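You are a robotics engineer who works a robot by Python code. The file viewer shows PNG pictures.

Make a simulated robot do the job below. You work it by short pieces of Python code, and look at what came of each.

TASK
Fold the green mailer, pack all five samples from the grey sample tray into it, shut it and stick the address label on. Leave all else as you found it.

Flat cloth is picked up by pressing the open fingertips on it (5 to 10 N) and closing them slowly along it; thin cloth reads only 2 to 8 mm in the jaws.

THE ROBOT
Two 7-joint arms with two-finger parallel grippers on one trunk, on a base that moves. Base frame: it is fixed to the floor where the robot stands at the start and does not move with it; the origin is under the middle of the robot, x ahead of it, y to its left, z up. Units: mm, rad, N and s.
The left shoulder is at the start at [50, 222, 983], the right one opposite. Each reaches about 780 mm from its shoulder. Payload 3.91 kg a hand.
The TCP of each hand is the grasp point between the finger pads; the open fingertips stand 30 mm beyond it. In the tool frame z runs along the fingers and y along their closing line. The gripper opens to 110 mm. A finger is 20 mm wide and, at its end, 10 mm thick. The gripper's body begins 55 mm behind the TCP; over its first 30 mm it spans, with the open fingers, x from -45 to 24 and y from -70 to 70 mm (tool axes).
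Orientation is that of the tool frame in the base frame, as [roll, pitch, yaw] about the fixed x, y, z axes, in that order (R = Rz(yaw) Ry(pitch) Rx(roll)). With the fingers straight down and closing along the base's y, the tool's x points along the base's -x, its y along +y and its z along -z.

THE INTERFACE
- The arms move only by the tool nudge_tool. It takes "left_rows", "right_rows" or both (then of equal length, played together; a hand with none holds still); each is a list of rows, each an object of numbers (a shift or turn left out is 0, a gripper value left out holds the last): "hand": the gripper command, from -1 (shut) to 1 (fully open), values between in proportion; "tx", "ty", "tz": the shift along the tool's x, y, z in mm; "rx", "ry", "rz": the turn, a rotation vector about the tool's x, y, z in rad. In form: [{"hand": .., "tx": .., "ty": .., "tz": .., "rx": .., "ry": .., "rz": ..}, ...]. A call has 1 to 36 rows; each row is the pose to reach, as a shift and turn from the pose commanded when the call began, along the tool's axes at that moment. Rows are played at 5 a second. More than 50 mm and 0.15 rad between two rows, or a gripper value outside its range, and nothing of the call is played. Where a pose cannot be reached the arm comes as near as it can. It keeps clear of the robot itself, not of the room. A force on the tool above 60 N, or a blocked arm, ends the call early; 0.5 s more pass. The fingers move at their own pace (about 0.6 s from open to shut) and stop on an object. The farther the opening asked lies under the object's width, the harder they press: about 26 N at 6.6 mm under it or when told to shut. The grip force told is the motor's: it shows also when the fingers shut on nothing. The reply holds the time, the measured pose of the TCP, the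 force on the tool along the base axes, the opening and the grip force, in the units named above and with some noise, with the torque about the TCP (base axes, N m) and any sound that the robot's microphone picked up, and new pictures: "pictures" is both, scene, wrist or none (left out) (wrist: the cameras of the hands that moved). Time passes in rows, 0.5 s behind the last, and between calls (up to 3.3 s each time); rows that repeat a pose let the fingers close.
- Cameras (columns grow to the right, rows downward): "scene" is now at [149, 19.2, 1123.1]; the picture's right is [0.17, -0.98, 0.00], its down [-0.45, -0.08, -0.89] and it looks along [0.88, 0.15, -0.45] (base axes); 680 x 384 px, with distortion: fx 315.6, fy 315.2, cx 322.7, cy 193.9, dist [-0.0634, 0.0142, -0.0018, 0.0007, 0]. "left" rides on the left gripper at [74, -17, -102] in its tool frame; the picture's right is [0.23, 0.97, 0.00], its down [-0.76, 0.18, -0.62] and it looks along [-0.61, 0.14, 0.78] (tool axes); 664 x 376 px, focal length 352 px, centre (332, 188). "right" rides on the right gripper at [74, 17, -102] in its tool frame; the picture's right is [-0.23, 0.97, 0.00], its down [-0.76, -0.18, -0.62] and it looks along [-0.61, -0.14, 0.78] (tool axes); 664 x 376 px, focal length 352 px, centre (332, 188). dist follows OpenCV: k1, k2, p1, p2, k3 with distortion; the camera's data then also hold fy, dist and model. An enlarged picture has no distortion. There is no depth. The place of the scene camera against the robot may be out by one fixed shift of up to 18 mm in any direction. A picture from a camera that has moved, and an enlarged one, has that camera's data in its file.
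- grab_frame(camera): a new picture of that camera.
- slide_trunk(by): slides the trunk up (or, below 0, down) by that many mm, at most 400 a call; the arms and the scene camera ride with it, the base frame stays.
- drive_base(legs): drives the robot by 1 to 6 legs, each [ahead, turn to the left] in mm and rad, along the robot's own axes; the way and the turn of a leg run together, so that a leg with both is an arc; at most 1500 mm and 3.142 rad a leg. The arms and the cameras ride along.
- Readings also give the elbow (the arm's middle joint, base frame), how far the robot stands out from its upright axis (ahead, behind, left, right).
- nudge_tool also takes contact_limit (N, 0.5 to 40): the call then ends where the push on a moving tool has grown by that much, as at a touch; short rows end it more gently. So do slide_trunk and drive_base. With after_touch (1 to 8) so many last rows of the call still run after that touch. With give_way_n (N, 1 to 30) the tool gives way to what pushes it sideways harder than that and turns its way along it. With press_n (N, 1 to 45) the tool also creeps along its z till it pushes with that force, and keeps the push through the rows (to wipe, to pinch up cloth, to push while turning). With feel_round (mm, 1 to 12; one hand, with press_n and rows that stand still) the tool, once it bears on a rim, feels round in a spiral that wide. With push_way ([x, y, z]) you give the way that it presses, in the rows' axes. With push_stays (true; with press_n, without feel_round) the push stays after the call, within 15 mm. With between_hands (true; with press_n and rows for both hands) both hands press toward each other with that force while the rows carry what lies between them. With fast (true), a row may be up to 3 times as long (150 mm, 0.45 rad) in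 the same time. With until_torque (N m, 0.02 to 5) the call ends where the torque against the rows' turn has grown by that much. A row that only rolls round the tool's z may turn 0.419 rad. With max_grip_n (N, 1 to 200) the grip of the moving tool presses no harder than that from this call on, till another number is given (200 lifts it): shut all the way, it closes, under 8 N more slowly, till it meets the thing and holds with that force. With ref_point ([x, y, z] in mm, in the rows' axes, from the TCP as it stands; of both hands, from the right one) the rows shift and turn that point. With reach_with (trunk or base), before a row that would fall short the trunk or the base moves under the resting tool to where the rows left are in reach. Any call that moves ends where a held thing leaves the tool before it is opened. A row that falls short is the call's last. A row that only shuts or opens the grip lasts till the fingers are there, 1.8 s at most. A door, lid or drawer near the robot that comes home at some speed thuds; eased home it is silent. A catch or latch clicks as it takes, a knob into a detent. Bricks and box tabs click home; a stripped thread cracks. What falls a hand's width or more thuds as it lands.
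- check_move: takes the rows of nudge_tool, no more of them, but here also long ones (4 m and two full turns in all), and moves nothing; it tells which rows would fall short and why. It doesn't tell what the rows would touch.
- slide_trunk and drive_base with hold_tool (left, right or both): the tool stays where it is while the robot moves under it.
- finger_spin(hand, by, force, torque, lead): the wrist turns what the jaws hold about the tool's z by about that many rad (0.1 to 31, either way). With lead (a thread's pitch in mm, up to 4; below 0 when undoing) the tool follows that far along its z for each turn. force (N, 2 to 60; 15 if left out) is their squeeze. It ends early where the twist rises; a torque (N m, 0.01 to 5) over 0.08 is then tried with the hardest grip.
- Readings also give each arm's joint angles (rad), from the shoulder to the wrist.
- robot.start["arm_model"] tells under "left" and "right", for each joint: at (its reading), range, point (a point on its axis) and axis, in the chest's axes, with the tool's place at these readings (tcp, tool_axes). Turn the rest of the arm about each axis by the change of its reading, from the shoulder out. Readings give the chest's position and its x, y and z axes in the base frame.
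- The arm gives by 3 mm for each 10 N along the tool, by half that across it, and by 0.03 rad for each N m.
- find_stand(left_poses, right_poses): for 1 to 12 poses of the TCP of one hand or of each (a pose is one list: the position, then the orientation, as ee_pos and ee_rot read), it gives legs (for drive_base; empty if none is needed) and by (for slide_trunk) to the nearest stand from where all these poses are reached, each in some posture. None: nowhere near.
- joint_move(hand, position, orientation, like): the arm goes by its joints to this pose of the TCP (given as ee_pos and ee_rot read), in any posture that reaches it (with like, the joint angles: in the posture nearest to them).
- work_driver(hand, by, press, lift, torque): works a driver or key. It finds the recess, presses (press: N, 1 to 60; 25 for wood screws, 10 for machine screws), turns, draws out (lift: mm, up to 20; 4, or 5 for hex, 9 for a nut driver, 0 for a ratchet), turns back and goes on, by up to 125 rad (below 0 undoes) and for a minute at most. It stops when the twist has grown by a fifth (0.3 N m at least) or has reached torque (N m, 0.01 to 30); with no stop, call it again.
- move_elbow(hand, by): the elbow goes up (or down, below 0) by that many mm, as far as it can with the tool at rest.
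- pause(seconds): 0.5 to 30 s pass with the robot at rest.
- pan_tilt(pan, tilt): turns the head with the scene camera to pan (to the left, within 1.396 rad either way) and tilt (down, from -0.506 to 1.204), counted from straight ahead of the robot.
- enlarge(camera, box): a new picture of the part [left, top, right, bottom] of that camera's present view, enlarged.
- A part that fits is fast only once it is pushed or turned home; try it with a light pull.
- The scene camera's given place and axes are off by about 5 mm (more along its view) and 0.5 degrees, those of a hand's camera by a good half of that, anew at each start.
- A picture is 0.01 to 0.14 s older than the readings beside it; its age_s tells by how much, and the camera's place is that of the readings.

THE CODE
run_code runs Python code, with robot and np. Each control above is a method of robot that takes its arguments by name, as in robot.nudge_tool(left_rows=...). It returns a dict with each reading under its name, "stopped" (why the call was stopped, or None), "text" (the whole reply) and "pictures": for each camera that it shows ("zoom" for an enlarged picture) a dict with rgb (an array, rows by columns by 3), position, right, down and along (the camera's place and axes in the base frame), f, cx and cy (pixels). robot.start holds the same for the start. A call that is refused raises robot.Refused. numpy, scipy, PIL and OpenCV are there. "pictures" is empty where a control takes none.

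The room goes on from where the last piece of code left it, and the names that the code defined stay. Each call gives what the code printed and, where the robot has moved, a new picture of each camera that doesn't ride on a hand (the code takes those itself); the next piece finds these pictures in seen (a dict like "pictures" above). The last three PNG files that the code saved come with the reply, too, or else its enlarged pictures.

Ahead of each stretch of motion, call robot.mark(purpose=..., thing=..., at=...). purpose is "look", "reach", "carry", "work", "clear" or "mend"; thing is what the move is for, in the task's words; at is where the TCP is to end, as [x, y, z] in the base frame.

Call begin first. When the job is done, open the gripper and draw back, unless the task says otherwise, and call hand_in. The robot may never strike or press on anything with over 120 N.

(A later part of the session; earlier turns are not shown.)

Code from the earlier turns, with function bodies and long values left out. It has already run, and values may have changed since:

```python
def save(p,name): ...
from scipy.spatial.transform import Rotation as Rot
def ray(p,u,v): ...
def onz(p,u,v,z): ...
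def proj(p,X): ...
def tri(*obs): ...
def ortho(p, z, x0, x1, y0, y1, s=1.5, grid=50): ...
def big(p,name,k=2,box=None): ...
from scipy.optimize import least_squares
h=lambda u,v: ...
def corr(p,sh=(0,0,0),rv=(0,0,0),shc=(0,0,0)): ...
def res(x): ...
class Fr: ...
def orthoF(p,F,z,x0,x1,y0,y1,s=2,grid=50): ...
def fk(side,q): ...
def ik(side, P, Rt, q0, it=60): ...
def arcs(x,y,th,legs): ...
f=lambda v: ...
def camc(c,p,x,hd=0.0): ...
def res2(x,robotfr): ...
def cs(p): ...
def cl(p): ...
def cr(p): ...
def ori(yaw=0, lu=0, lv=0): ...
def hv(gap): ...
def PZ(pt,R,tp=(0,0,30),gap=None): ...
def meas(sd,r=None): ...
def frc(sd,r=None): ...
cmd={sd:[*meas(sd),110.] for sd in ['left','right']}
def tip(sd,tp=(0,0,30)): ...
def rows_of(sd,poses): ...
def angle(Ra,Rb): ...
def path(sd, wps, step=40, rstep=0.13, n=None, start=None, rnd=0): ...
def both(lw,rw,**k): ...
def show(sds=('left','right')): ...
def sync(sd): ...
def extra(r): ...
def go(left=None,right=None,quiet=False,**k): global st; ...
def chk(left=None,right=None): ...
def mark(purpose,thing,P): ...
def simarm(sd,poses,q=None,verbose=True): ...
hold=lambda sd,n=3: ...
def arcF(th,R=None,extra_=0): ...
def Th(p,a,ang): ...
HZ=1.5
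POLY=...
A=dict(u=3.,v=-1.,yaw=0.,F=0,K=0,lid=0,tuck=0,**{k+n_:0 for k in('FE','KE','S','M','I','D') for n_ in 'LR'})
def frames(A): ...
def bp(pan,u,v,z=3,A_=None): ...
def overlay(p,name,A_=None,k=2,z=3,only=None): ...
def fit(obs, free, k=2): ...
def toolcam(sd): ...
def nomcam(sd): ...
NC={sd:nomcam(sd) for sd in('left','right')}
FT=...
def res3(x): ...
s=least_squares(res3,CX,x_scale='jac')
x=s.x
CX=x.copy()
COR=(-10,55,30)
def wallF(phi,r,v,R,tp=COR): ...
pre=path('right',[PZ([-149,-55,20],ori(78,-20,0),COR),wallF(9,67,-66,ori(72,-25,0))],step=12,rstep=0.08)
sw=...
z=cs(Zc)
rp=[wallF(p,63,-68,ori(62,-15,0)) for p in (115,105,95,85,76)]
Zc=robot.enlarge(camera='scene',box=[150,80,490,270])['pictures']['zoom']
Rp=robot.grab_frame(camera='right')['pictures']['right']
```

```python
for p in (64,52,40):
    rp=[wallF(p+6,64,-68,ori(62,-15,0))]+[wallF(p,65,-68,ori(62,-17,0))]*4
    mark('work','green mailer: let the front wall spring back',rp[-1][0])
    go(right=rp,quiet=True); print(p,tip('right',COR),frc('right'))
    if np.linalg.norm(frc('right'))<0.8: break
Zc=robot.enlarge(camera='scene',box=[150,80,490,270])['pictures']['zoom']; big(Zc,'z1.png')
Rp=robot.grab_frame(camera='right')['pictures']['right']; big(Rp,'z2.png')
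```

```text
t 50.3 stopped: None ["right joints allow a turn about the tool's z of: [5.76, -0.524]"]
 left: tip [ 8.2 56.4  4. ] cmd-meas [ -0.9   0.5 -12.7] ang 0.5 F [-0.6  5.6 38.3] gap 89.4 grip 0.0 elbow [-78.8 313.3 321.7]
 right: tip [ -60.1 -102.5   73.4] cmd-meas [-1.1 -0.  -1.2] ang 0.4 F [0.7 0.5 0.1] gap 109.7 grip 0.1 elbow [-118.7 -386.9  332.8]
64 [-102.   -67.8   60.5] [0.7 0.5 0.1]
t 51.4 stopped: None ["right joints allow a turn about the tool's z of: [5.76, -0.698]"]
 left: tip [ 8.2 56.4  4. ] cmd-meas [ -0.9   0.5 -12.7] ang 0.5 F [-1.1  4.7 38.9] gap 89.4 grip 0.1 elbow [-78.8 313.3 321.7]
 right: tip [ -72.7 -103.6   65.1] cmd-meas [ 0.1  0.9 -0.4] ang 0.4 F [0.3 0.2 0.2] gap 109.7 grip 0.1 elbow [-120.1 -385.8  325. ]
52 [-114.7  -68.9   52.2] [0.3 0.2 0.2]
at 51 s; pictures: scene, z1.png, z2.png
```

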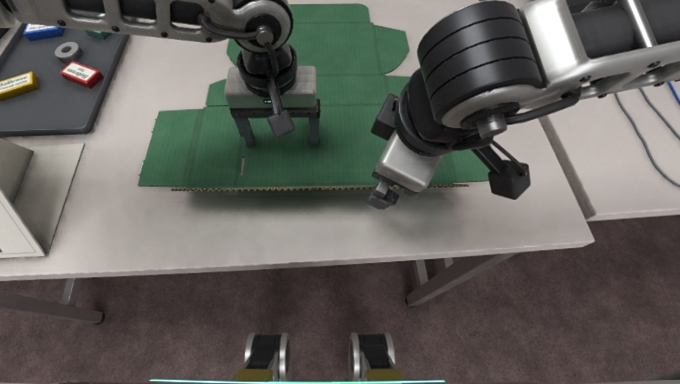

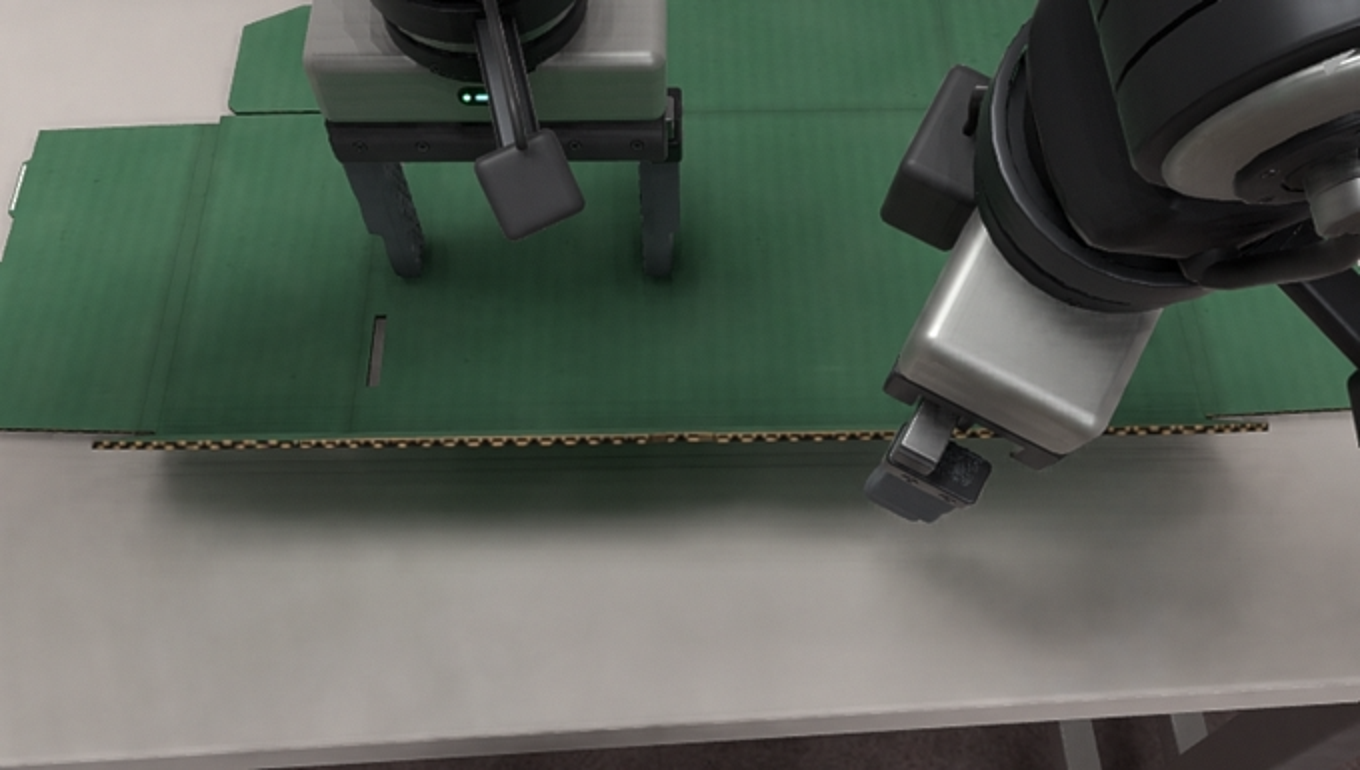

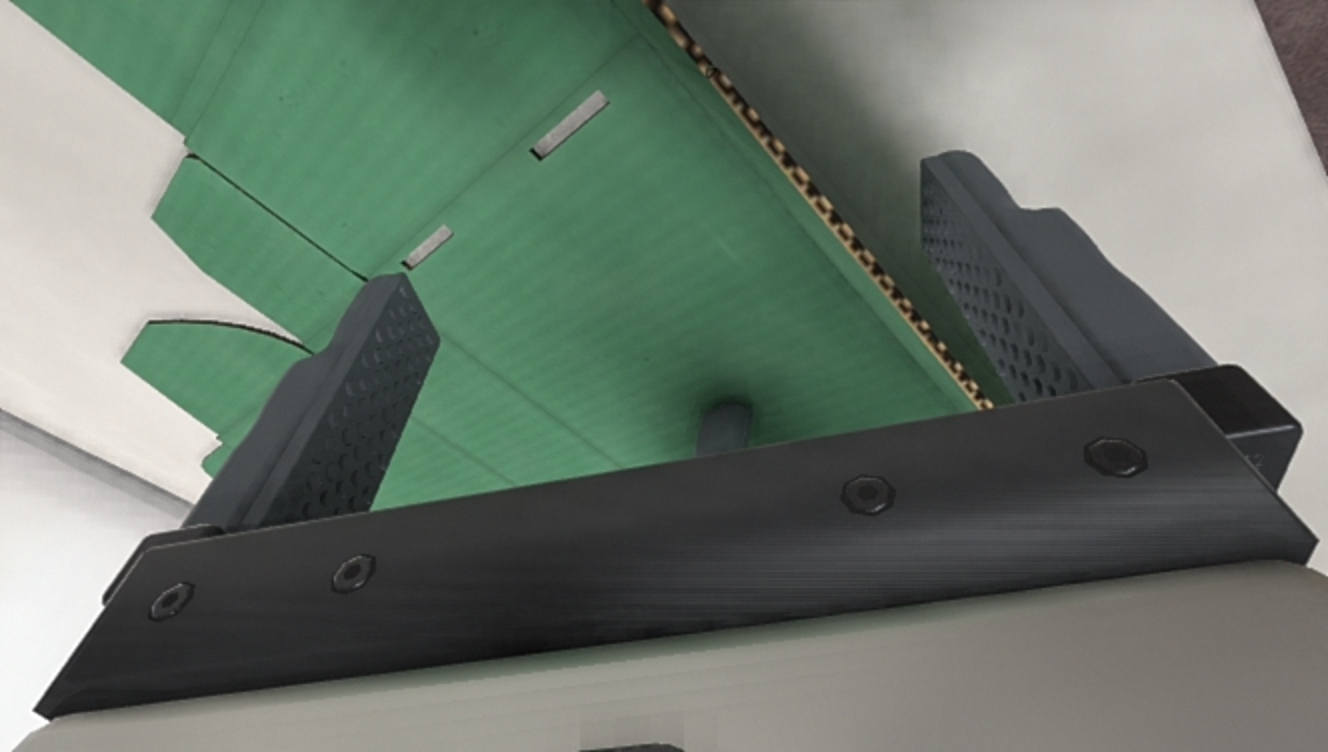

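```python
z=cs(Zc); A['F']=60
fit([(z,'FEL',(-133,196.5,1.5),(93,446)),(z,'FER',(-133,-196.5,1.5),(1268,427)),(z,'F',(-150.5,122.5,1.5),(299,443))],['F'])
overlay(cr(Rp),'z2.png')
```

```text
{'F': 59.3} res [-0.9 -0.7  0.7  0.2 -0.5  0.4]
at 51 s; pictures: z2.png
```

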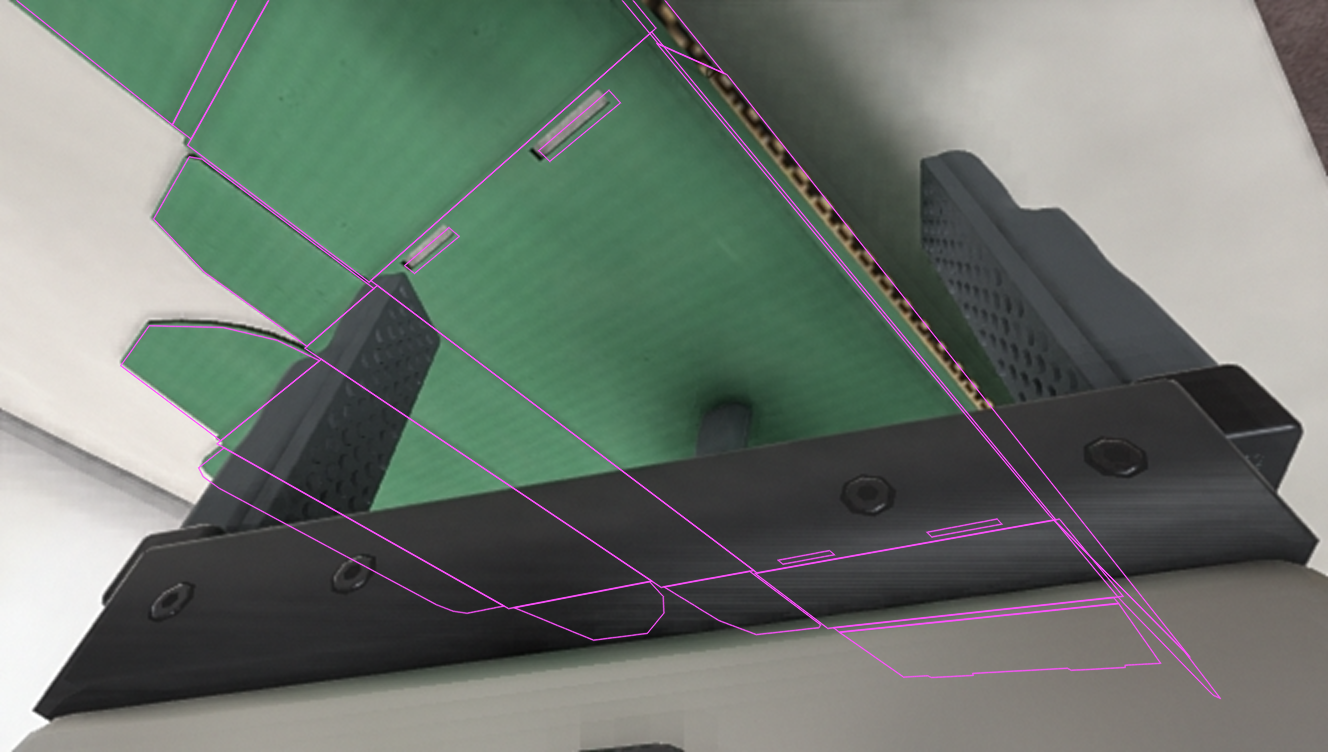

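```python
KC=(10,-55,30)
RK=ori(A['yaw'],-30,-2.8)
e0=bp('DR',265,-177,0); print(e0)
wps=[PZ([-116,-75,100],ori(58,-17,0),COR),PZ([150,-182,95],ori(15,-25,-2),KC),PZ(e0+[-6,-7,35],RK,KC),PZ(e0+[0,-7,8],RK,KC)]
rp=path('right',wps,step=36,rstep=0.12,rnd=1.0)
print(len(rp)); chk(right=rp); simarm('right',rp)
for P,R,g in rp: print(P,P+R@np.array([0,70,-55.]),P+R@np.array([74,17,-102.]))
```

```text
[ 271.2 -173.     0. ]
13
every row is in reach
right q [1.37, 0.23, -1.61, 0.8, -1.95, 0.92, -2.45] elbow [ -79.  -271.8  263.8] wrist [ 168.6 -135.3  205.5]
[ -80.1 -109.2  122.4] [-153.6  -73.3  157.4] [-160.1 -164.   204.6]
[ -63.7 -113.5  136. ] [-134.6  -73.   171.5] [-148.7 -164.4  215.7]
[ -34.6 -116.   136.4] [-101.7  -70.1  172.6] [-125.9 -161.3  212.4]
[  -2.4 -118.2  133.7] [-65.1 -67.2 170.9] [ -99.4 -157.1  206.1]
[  29.9 -120.4  130.9] [-28.1 -64.9 169.4] [ -72.1 -152.2  200. ]
[  62.1 -122.5  128.2] [  9.3 -63.1 168.3] [ -43.9 -146.7  194.1]
[  94.3 -124.7  125.4] [ 47.1 -61.9 167.4] [ -14.9 -140.6  188.6]
[ 126.3 -126.4  120.3] [ 84.9 -60.9 164.3] [  14.8 -133.7  181. ]
[ 157.9 -127.   110.9] [120.  -60.6 156.4] [  45.  -129.2  169.3]
[ 189.2 -126.9   97.8] [154.1 -60.  144.8] [  75.2 -124.6  154. ]
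[ 220.5 -126.7   84.3] [188.2 -59.5 132.8] [ 105.6 -119.9  138.4]
[ 246.9 -126.5   66.7] [217.3 -59.2 116.8] [ 131.5 -115.1  118.9]
[ 263.6 -126.5   41.2] [234.6 -59.1  91.7] [ 148.2 -114.1   93.1]
at 51 s; pictures: scene
```

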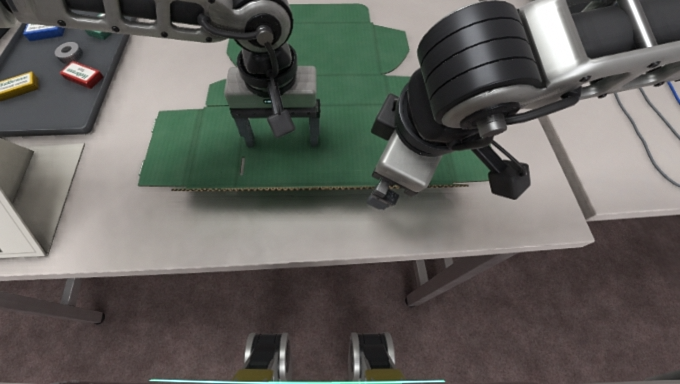

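```python
mark('reach','green mailer: lid and back wall',rp[-1][0])
go(right=rp+[rp[-1]]); print(tip('right',KC))
Rp=robot.grab_frame(camera='right')['pictures']['right']; overlay(cr(Rp),'z2.png')
Zc=robot.enlarge(camera='scene',box=[330,0,500,110])['pictures']['zoom']; overlay(cs(Zc),'z1.png')
```

```text
t 55.1 stopped: None ["right joints allow a turn about the tool's z of: [5.76, -0.524]"]
 left: tip [ 8.3 56.3  4. ] cmd-meas [ -1.    0.5 -12.7] ang 0.5 F [-0.   2.8 38.9] gap 89.4 grip 0.0 elbow [-80.1 312.6 321.9]
 right: tip [ 279.4 -125.4   17.1] cmd-meas [-0.5  0.5 -1.7] ang 0.7 F [ 0.3 -0.6  0.3] gap 109.7 grip 0.1 elbow [ -76.4 -273.3  264.4]
[ 272.1 -180.3    9.5]
at 55 s; pictures: scene, z2.png, z1.png
```

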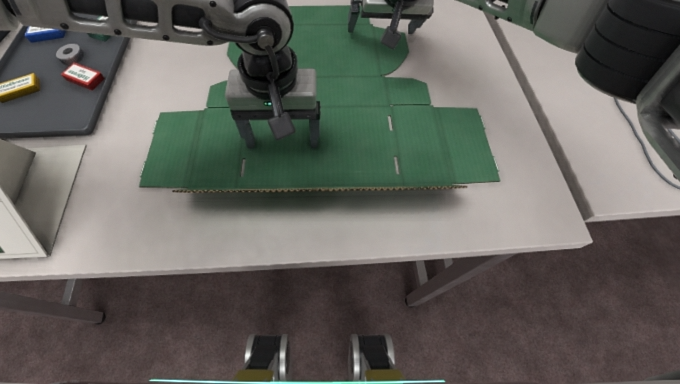

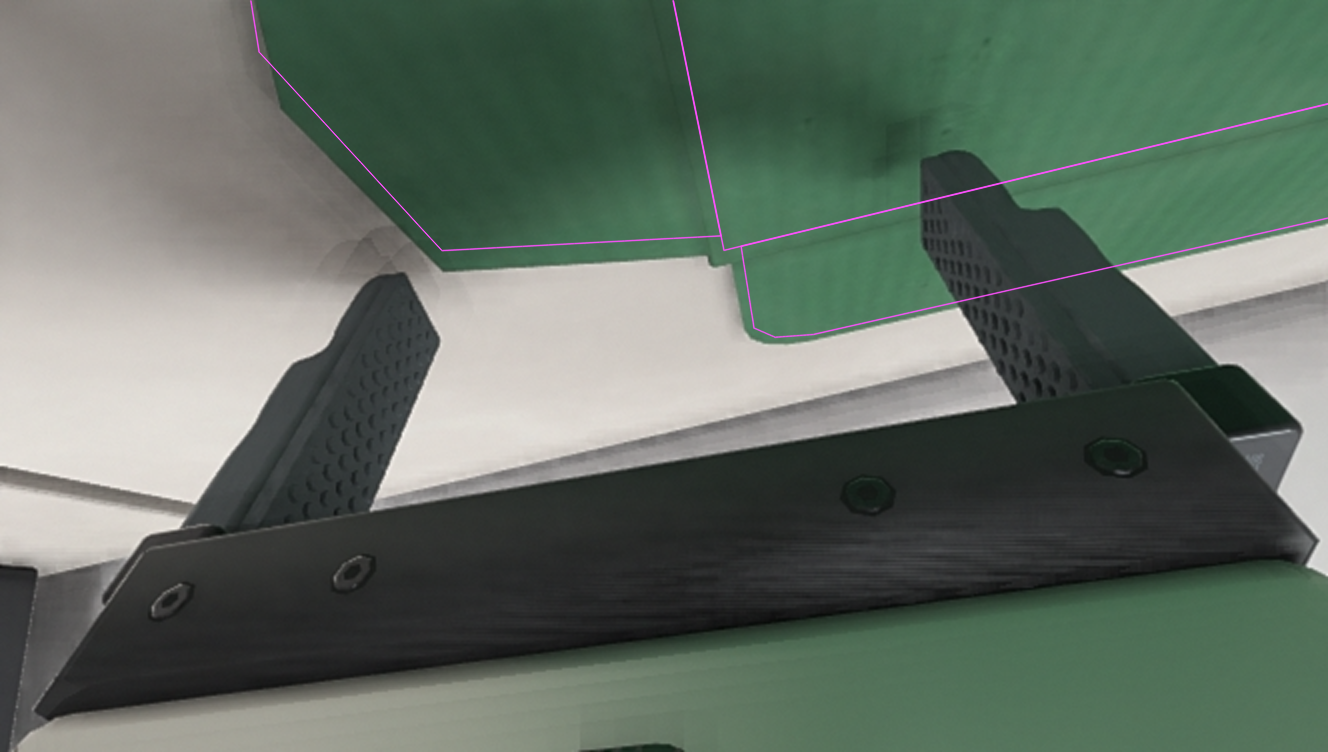

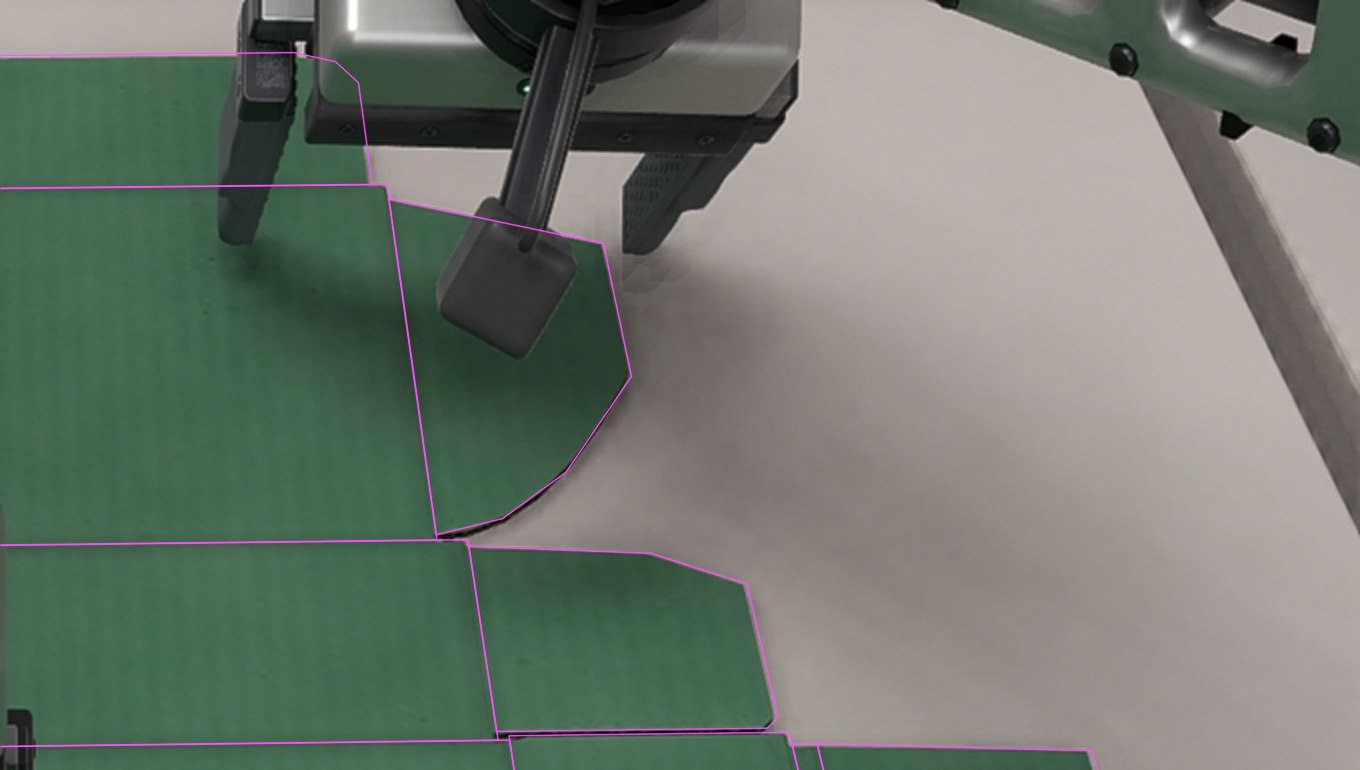

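```python
c0=np.array([271.2,-179.5,0])
go(right=path('right',[PZ(c0+[0,0,2],RK,KC)],step=4)+path('right',[PZ(c0+[0,0,-7],RK,KC)],step=0.9,start=PZ(c0+[0,0,2],RK,KC,110)),contact_limit=3.5); print(tip('right',KC))
RK=cmd['right'][1]; c0=cmd['right'][0]+RK@np.array(KC,float)
mark('work','green mailer: raise the back wall by the lid',cmd['right'][0]+[0,8,0])
rp=[PZ(c0+[0,d,-0.3],RK,KC) for d in (2,4,5.5,7,7,7,7)]
go(right=rp); print(tip('right',KC))
save(robot.enlarge(camera='right',box=[120,80,300,200])['pictures']['zoom'],'z2.png')
```

```text
t 57.4 stopped: stopped in row 9 (right hand): the force on the tool changed by as much as was asked; the commanded pose now lies on the row's line, as far along as the tool got ["right joints allow a turn about the tool's z of: [5.76, -0.524]", "stopped in row 9 (right hand): the force on the tool changed by as much as was asked; the commanded pose now lies on the row's line, as far along as the tool got"]
 left: tip [ 8.3 56.3  4. ] cmd-meas [ -1.    0.5 -12.7] ang 0.5 F [-1.1  3.6 38.9] gap 89.4 grip 0.1 elbow [-80.1 312.6 321.9]
 right: tip [ 279.8 -123.7    8.8] cmd-meas [-0.  -0.  -0.1] ang 0.0 F [0.3 0.1 0.4] gap 109.7 grip 0.0 elbow [ -77.6 -267.6  262.9]
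[ 272.6 -178.6    1.2]
t 58.9 stopped: None ["right joints allow a turn about the tool's z of: [5.76, -0.524]"]
 left: tip [ 8.3 56.3  4. ] cmd-meas [ -1.    0.5 -12.7] ang 0.5 F [-0.8  4.9 38.6] gap 89.4 grip 0.1 elbow [-81.4 313.6 320.5]
 right: tip [ 281.5 -122.8    8.1] cmd-meas [-1.8  5.7  0.2] ang 0.9 F [ 0.9 -6.8  0. ] gap 109.7 grip 0.1 elbow [ -78.6 -261.6  257.8]
[ 273.7 -177.7    1.2]
at 59 s; pictures: scene, z2.png
```

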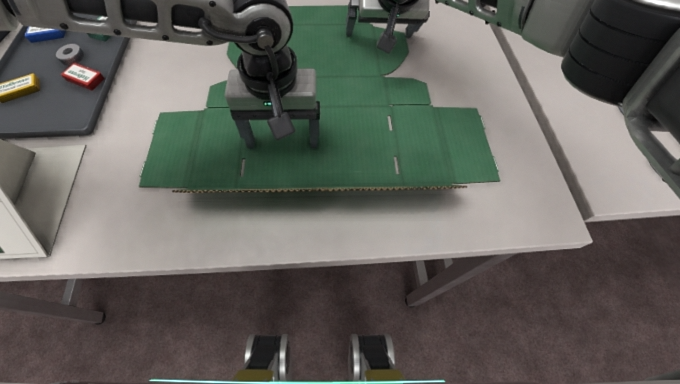

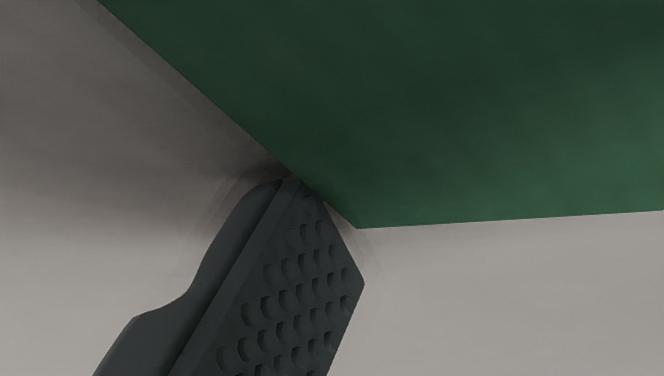

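```python
c1=cmd['right'][0]+RK@np.array(KC,float)
Tb=frames(A)['base']; HK=bp('base',78.5,0,2.0); AXK=Tb[:3,:3]@np.array([0,-1.,0])
def arcK(th,dv=0,pitch=0,roll=0):
    Rr=Rot.from_rotvec(AXK*np.radians(th)).as_matrix()
    R=Rot.from_rotvec(AXK*np.radians(pitch)).as_matrix()@Rot.from_rotvec([np.radians(roll),0,0]).as_matrix()@RK
    return PZ(HK+Rr@(c1-HK)+[0,dv,0],R,KC)
rp=[arcK(t) for t in (0.5,1.2,2.2,3.5,5,6.5,8,8,8,8)]
go(right=rp); print(tip('right',KC))
Rp=robot.grab_frame(camera='right')['pictures']['right']; big(Rp,'z2.png')
Zc=robot.enlarge(camera='scene',box=[180,0,500,130])['pictures']['zoom']; overlay(cs(Zc),'z1.png')
```

```text
t 61.0 stopped: None ["right joints allow a turn about the tool's z of: [5.76, -0.524]"]
 left: tip [ 8.3 56.3  4. ] cmd-meas [ -1.    0.5 -12.7] ang 0.5 F [-1.6  4.2 38.9] gap 89.4 grip 0.1 elbow [-81.4 313.6 320.5]
 right: tip [ 278.3 -121.    34.2] cmd-meas [-0.2  4.   0.4] ang 0.5 F [ 1.  -5.5 -1.2] gap 109.7 grip 0.2 elbow [ -75.4 -270.7  272. ]
[ 270.8 -175.9   27. ]
at 61 s; pictures: scene, z2.png, z1.png
```

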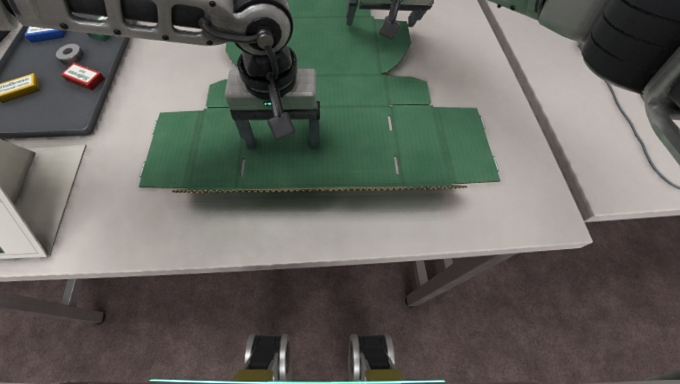

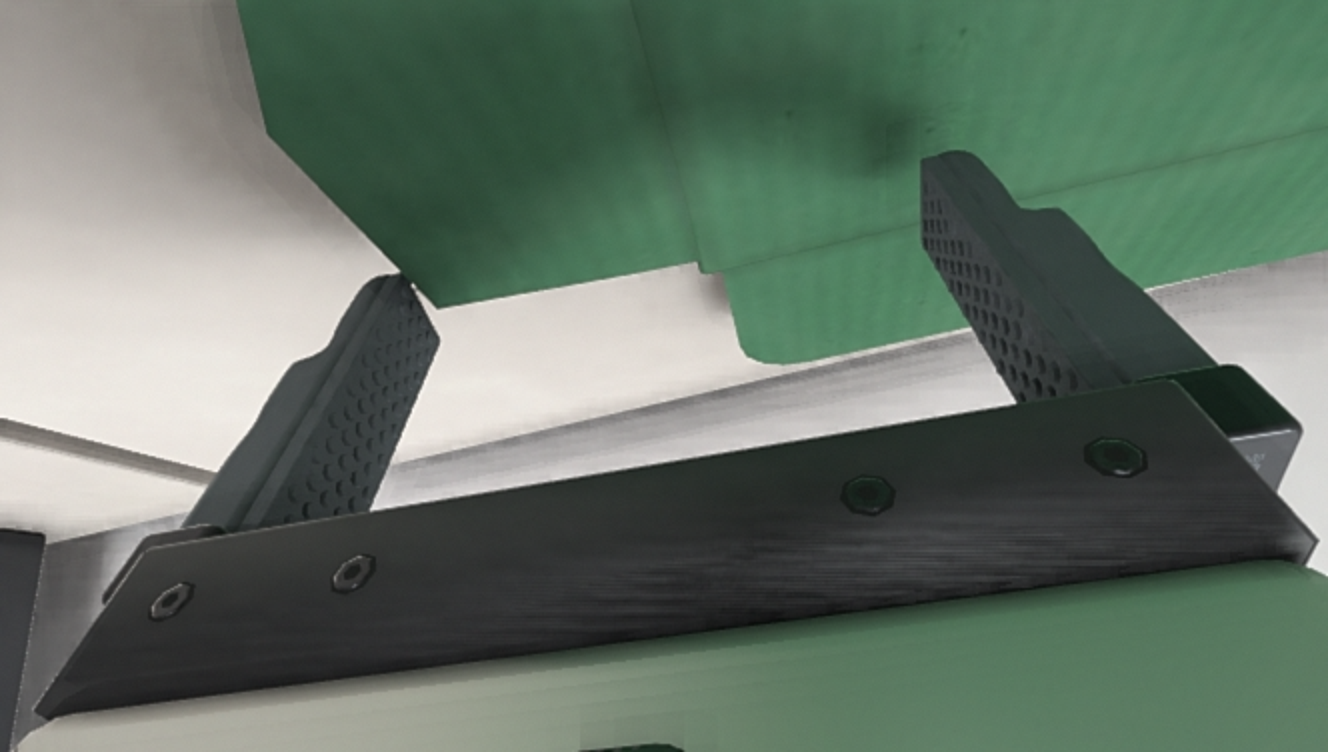

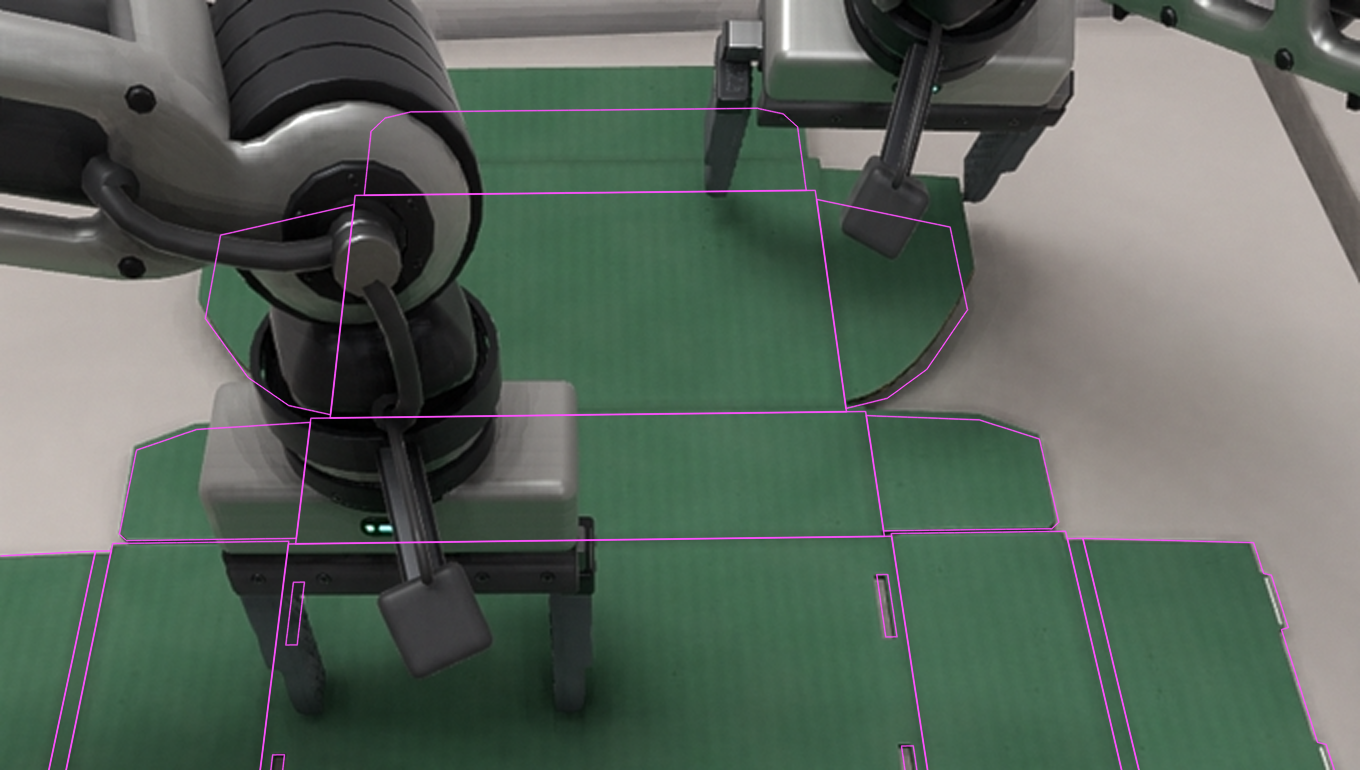

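```python
rp=[arcK(t,dv=min(1,(t-8)/12)) for t in (10,12.5,15,18,21,24,26,26,26,26)]
mark('work','green mailer: raise the back wall by the lid',rp[-1][0])
go(right=rp); print(tip('right',KC))
Rp=robot.grab_frame(camera='right')['pictures']['right']; big(Rp,'z2.png')
Zc=robot.enlarge(camera='scene',box=[180,0,500,130])['pictures']['zoom']; A['K']=18;A['lid']=8;A['DR']=10; overlay(cs(Zc),'z1.png')
```

```text
t 63.1 stopped: None ["right joints allow a turn about the tool's z of: [5.76, -0.698]"]
 left: tip [ 8.3 56.3  4. ] cmd-meas [ -1.    0.5 -12.7] ang 0.5 F [-0.8  4.3 38.8] gap 89.4 grip 0.1 elbow [-77.5 311.9 322.5]
 right: tip [ 261.7 -117.1   90.8] cmd-meas [-0.5  1.2 -0. ] ang 0.3 F [ 0.7 -1.3  0.1] gap 109.7 grip 0.1 elbow [ -76.6 -298.   300.2]
[ 254.3 -172.    83.2]
at 63 s; pictures: scene, z2.png, z1.png
```

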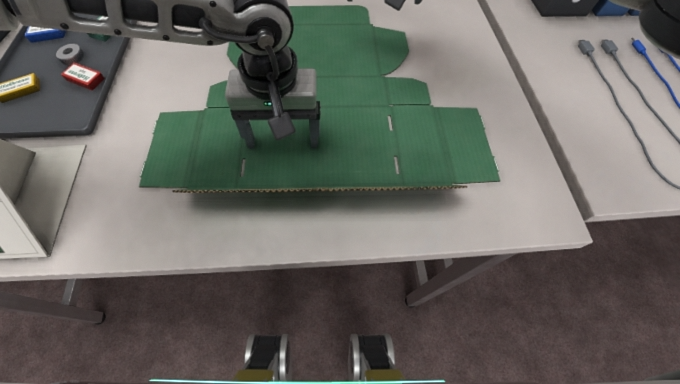

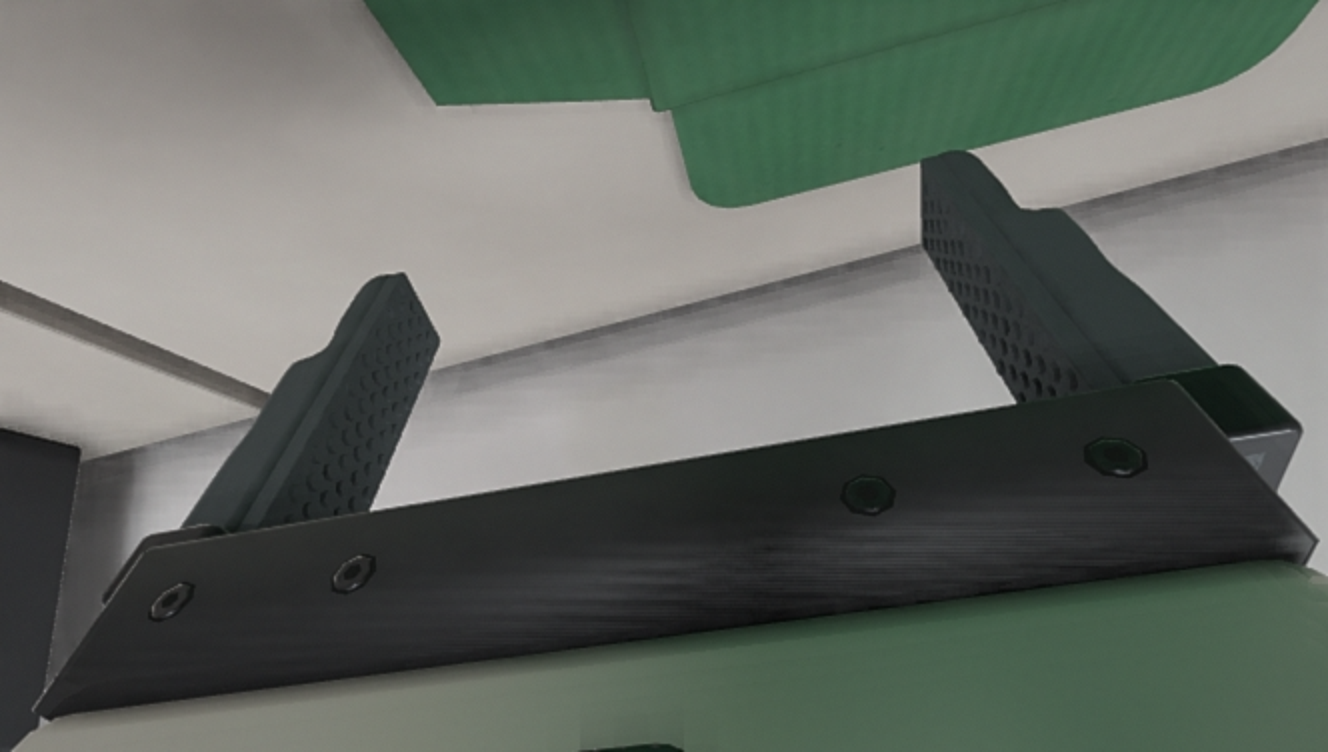

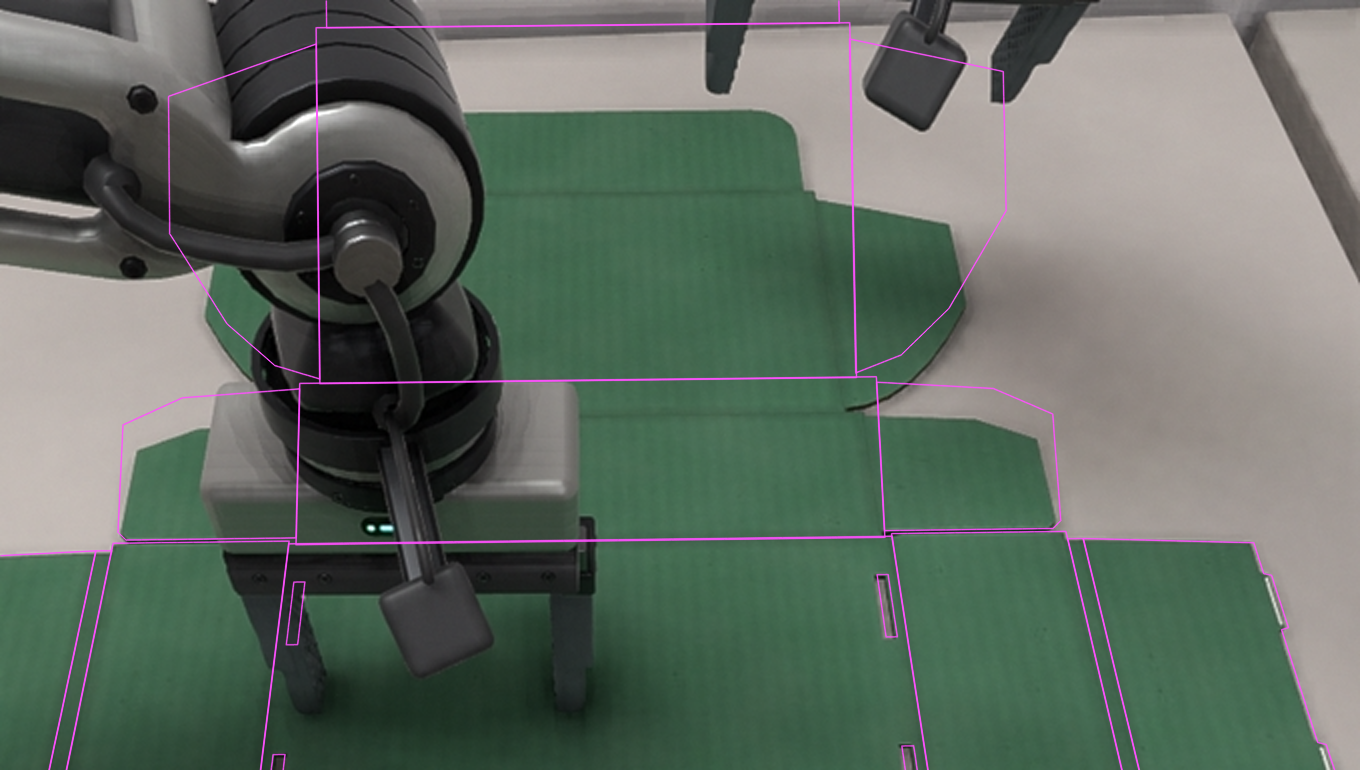

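```python
A['K']=0;A['lid']=0;A['DR']=3
from matplotlib.path import Path as MP
```

```text
Traceback (most recent call last):
  File "code41", line 2, in <module>
    from matplotlib.path import Path as MP
ModuleNotFoundError: No module named 'matplotlib'
at 63 s; pictures: none, as the robot has not moved
```

```python
A['K']=0;A['lid']=0;A['DR']=3
def boxpts(x0,x1,y0,y1,z0,z1,d=7):
    g=[np.linspace(a,b,max(2,int(abs(b-a)/d)+1)) for a,b in((x0,x1),(y0,y1),(z0,z1))]
    X=np.stack(np.meshgrid(*g,indexing='ij'),-1); m=np.zeros(X.shape[:3],bool); m[[0,-1]]=True; m[:,[0,-1]]=True; m[:,:,[0,-1]]=True
    return X[m]
def cyl(r,z0,z1): return np.array([[r*np.cos(a),r*np.sin(a),z] for a in np.linspace(0,6.28,28) for z in np.arange(z0,z1+1,9)])
def handpts(sd,g):
    s_=1 if sd=='right' else -1; D={}
    for nm,k in(('f+',1),('f-',-1)):
        D[nm]=np.vstack([boxpts(-10,10,k*g/2,k*(g/2+10),-5,30,4),boxpts(-10,11,k*g/2,k*(g/2+16),-55,-5,5)])
    yy=max(62,g/2+16)
    D['body']=np.vstack([boxpts(-22,24,-yy,yy,-70,-55),boxpts(-22,24,-60,60,-108,-70),boxpts(-45,-22,-24,24,-100,-60)])
    D['wrist']=np.vstack([cyl(39,-150,-108),cyl(46,-235,-150)])
    D['cam']=np.vstack([boxpts(64,100,18*s_-17,18*s_+17,-130,-93),boxpts(38,70,5*s_,20*s_,-145,-120)])
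    return D
def pdist(pl,Q):
    pl=np.array(pl,float); a=pl; b=np.roll(pl,-1,0); q=Q[:,None,:2]
    t=np.clip(((q-a)*(b-a)).sum(-1)/((b-a)**2).sum(-1),0,1); d=np.linalg.norm(q-a-t[...,None]*(b-a),axis=-1).min(1)
    y=Q[:,1:2]; c=((a[:,1]>y)!=(b[:,1]>y))&(Q[:,0:1]<(b[:,0]-a[:,0])*(y-a[:,1])/(b[:,1]-a[:,1]+1e-12)+a[:,0])
    d[c.sum(1)%2==1]=0
    return np.hypot(d,Q[:,2]-1.5)-1.5
from scipy.spatial import cKDTree
def clear(sd,pose,A_=None,lim=10,skip=(),other=None):
    P,R,g=pose; g=cmd[sd][2] if g is None else g; T=frames(A_ or A); out=[]
    if other is not None:
        od='left' if sd=='right' else 'right'; tr=cKDTree(np.vstack(list(handpts(od,other[2]).values()))@other[1].T+other[0])
    for nm,X in handpts(sd,g).items():
        X=X@R.T+P
        if X[:,2].min()<lim: out.append(f'{nm}-table {X[:,2].min():.0f}')
        for pn,pl in POLY.items():
            if pn[0]=='s' or (nm,pn) in skip or pn in skip: continue
            Q=(X-T[pn][:3,3])@T[pn][:3,:3]; Q=Q[np.abs(Q[:,2])<lim+5]
            if len(Q):
                d=pdist(pl,Q).min()
                if d<lim: out.append(f'{nm}-{pn} {d:.0f}')
        if other is not None:
            d=tr.query(X)[0].min()
            if d<lim+15: out.append(f'{nm}-other {d:.0f}')
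    return out
def Ad(**k): a=dict(A); a.update(k); return a
def pinchD(th,dl,lam=12,s=238,r=45,gap=0):
    a=Ad(K=th,DR=dl,lid=0); T=frames(a)['DR']; l=np.radians(lam)
    zt=np.array([np.sin(l),np.cos(l),0]); xt=np.array([np.cos(l),-np.sin(l),0]); R=T[:3,:3]@np.array([xt,np.cross(zt,xt),zt]).T
    return PZ((T@[s,-114-r,1.5,1])[:3],R,(0,0,30),gap),a
def edgeD(dl,r,R,s=245,tp=(-10,55,30),gap=110):
    T=frames(Ad(K=0,lid=0,DR=dl))['DR']; return PZ((T@[s,-114-r,1.2,1])[:3],R,tp,gap)
RD=ori(-180+A['yaw'],-20,-2.8)
q=simarm('right',path('right',[PZ([240,-190,60],ori(-90,-20,-2),(0,55,30)),edgeD(0,66,RD)],step=30))
q=simarm('right',[edgeD(55,57,RD)],q)
for th,dl in [(0,50),(30,50),(60,40),(80,25),(100,15),(120,5),(140,0),(150,0),(155,-5),(160,-10)]:
    ps,a=pinchD(th,dl,gap=3); print(th,dl,clear('right',ps,a,skip=(('f+','DR'),('f-','DR')),other=cmd['left'] if th<90 else None)); q=simarm('right',[ps],q)
```

```text
right q [1.27, 0.12, -1.25, 0.61, -2.08, 1.15, 0.47] elbow [ -81.1 -240.2  246.4] wrist [ 184.4 -131.7  213.6]
right q [1.35, 0.07, -1.25, 0.63, -2.08, 1.24, 0.53] elbow [ -75.2 -225.8  268.5] wrist [183.9 -98.6 260.3]
0 50 []
right q [1.24, 0.23, -0.88, 0.34, -1.54, 1.26, -0.05] elbow [ -85.6 -274.1  245.1] wrist [ 199.6 -278.   200.9]
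30 50 []
right q [0.9, 0.7, -0.82, 1.44, -1.7, 0.83, 0.24] elbow [-173.4 -402.   190.2] wrist [  84.6 -279.2  231.1]
60 40 []
right q [0.47, 0.85, -0.56, 1.76, -1.27, 0.45, -0.51] elbow [-259.5 -438.9  153.7] wrist [  -1.7 -312.3  183.7]
80 25 []
right q [0.26, 0.62, -0.2, 1.62, -0.88, 0.91, -1.29] elbow [-285.2 -392.1   96.9] wrist [  -2.  -348.9  132.6]
100 15 []
right q [0.24, 0.54, -0.12, 1.51, -0.79, 1.27, -1.69] elbow [-287.2 -372.9   83.3] wrist [   0.8 -364.3  101.9]
120 5 []
right q [0.28, 0.52, -0.12, 1.41, -0.81, 1.57, -2.03] elbow [-278.2 -368.2   83.5] wrist [  10.4 -372.1   88.7]
140 0 []
right q [0.23, 0.51, -0.1, 1.42, -0.9, 1.72, -2.39] elbow [-288.8 -366.6   78.9] wrist [  -0.2 -373.1   74.7]
150 0 ['body-table 4', 'body-IR 3', 'wrist-table 8']
right q [0.19, 0.5, -0.09, 1.41, -0.96, 1.76, -2.6] elbow [-299.7 -362.8   73.6] wrist [ -11.6 -373.3   58.4]
155 -5 ['body-table 6', 'body-IR 3']
right q [0.21, 0.52, -0.11, 1.43, -1.02, 1.79, -2.66] elbow [-295.1 -368.1   77.9] wrist [  -6.6 -372.2   70.2]
160 -10 ['body-table 5', 'body-IR 2']
right q [0.22, 0.54, -0.12, 1.47, -1.09, 1.79, -2.72] elbow [-293.2 -373.3   81.6] wrist [  -4.6 -369.2   82.9]
at 63 s; pictures: none, as the robot has not moved
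```

```python
RK=ori(A['yaw'],-19,-4)
rp=path('right',[PZ([246,-183,30],RK,KC),PZ([243,-183,6],RK,KC)],step=22,rnd=0.5)
mark('mend','green mailer: the lid slipped, take its side flap',rp[-1][0])
chk(right=rp); go(right=rp,quiet=True)
go(right=path('right',[PZ([243,-183,-4],RK,KC)],step=1.0),contact_limit=3.5); print(tip('right',KC))
Rp=robot.grab_frame(camera='right')['pictures']['right']; overlay(cr(Rp),'z1.png')
save(robot.enlarge(camera='right',box=[100,60,320,220])['pictures']['zoom'],'z2.png')
```

```text
every row is in reach
t 64.5 stopped: None ["right joints allow a turn about the tool's z of: [5.76, -0.349]"]
 left: tip [ 8.3 56.3  4. ] cmd-meas [ -1.    0.5 -12.7] ang 0.5 F [-1.4  4.2 37.8] gap 89.4 grip 0.0 elbow [-77.5 311.9 322.5]
 right: tip [ 251.7 -129.1   13.1] cmd-meas [-0.4  0.9 -0.3] ang 0.3 F [ 0.2  0.7 -0.7] gap 109.7 grip 0.2 elbow [ -74.9 -263.7  267.8]
t 66.8 stopped: stopped in row 9 (right hand): the force on the tool changed by as much as was asked; the commanded pose now lies on the row's line, as far along as the tool got ["right joints allow a turn about the tool's z of: [5.76, -0.349]", "stopped in row 9 (right hand): the force on the tool changed by as much as was asked; the commanded pose now lies on the row's line, as far along as the tool got"]
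 left: tip [ 8.3 56.2  4. ] cmd-meas [ -1.    0.6 -12.7] ang 0.5 F [-0.8  3.6 38.7] gap 89.4 grip 0.0 elbow [-77.5 311.9 322.5]
 right: tip [ 250.6 -128.7    8.5] cmd-meas [ 0.3  0.1 -0.3] ang 0.0 F [-1.5 -0.4  0.9] gap 109.6 grip 0.0 elbow [ -76.5 -257.1  266.9]
[ 242.1 -183.6    1.9]
at 67 s; pictures: scene, z1.png, z2.png
```

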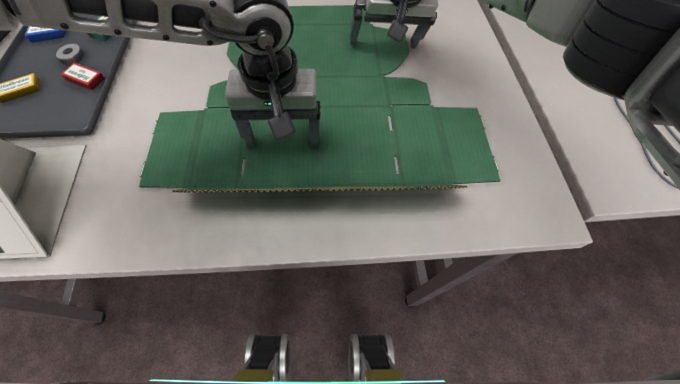

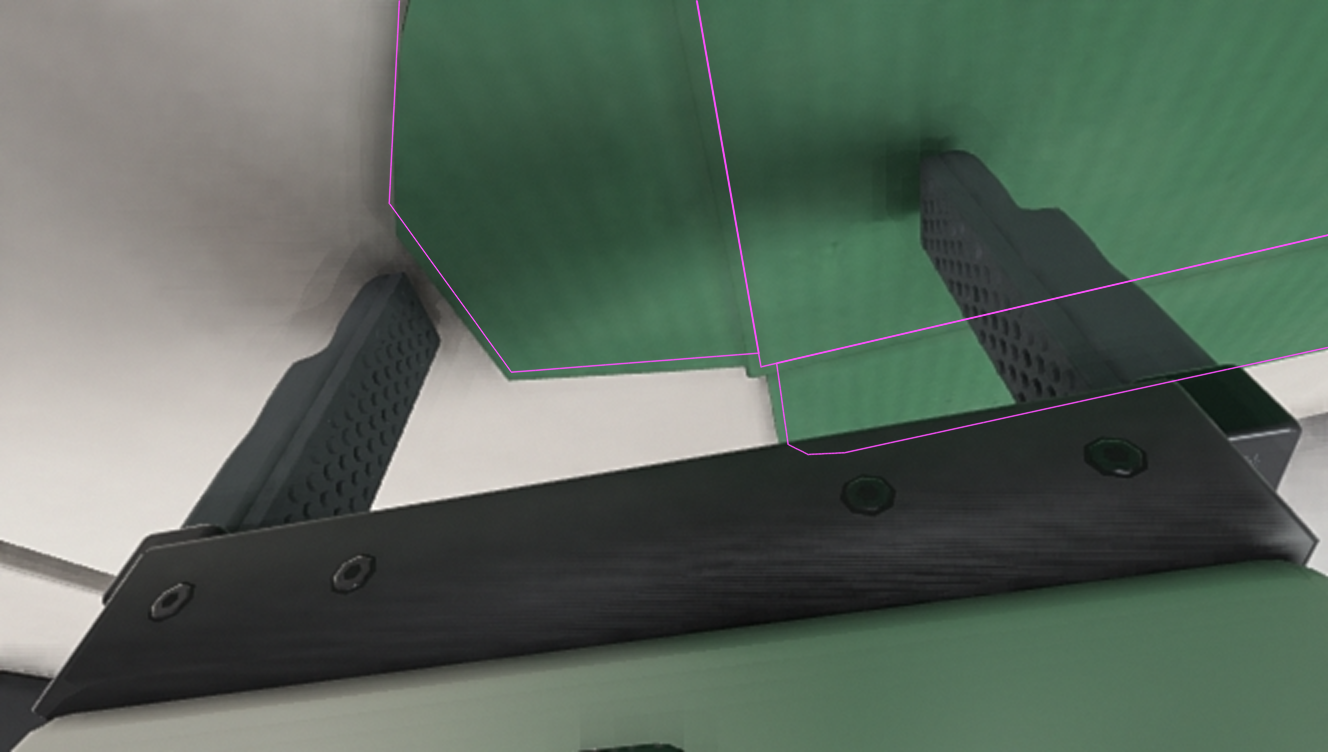

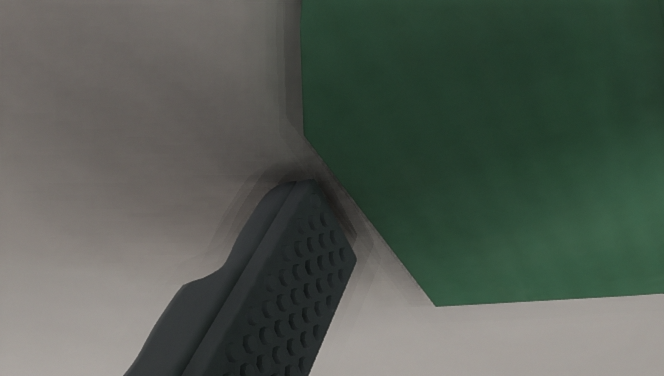

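```python
c0=cmd['right'][0]+cmd['right'][1]@np.array(KC,float); print(c0)
z0=c0[2]-0.4
rp=[PZ([243,v,z0],RK,KC) for v in (-181,-178.5,-176,-173.5,-171,-171,-171,-171)]
mark('work','green mailer: fold the lid\'s right flap up',rp[-1][0])
go(right=rp); print(tip('right',KC))
save(robot.enlarge(camera='right',box=[100,60,320,220])['pictures']['zoom'],'z2.png')
```

```text
[ 242.4 -183.5    1.6]
t 68.5 stopped: None ["right joints allow a turn about the tool's z of: [5.76, -0.349]"]
 left: tip [ 8.3 56.2  4. ] cmd-meas [ -1.    0.6 -12.7] ang 0.5 F [-0.8  5.3 38.5] gap 89.4 grip 0.0 elbow [-81.  310.1 324.1]
 right: tip [ 252.  -122.3    7.3] cmd-meas [-0.7  5.8  0.7] ang 0.8 F [ 0.2 -6.7  2.2] gap 109.7 grip 0.2 elbow [ -76.4 -252.1  263.3]
[ 243.6 -177.2    1.1]
at 69 s; pictures: scene, z2.png
```

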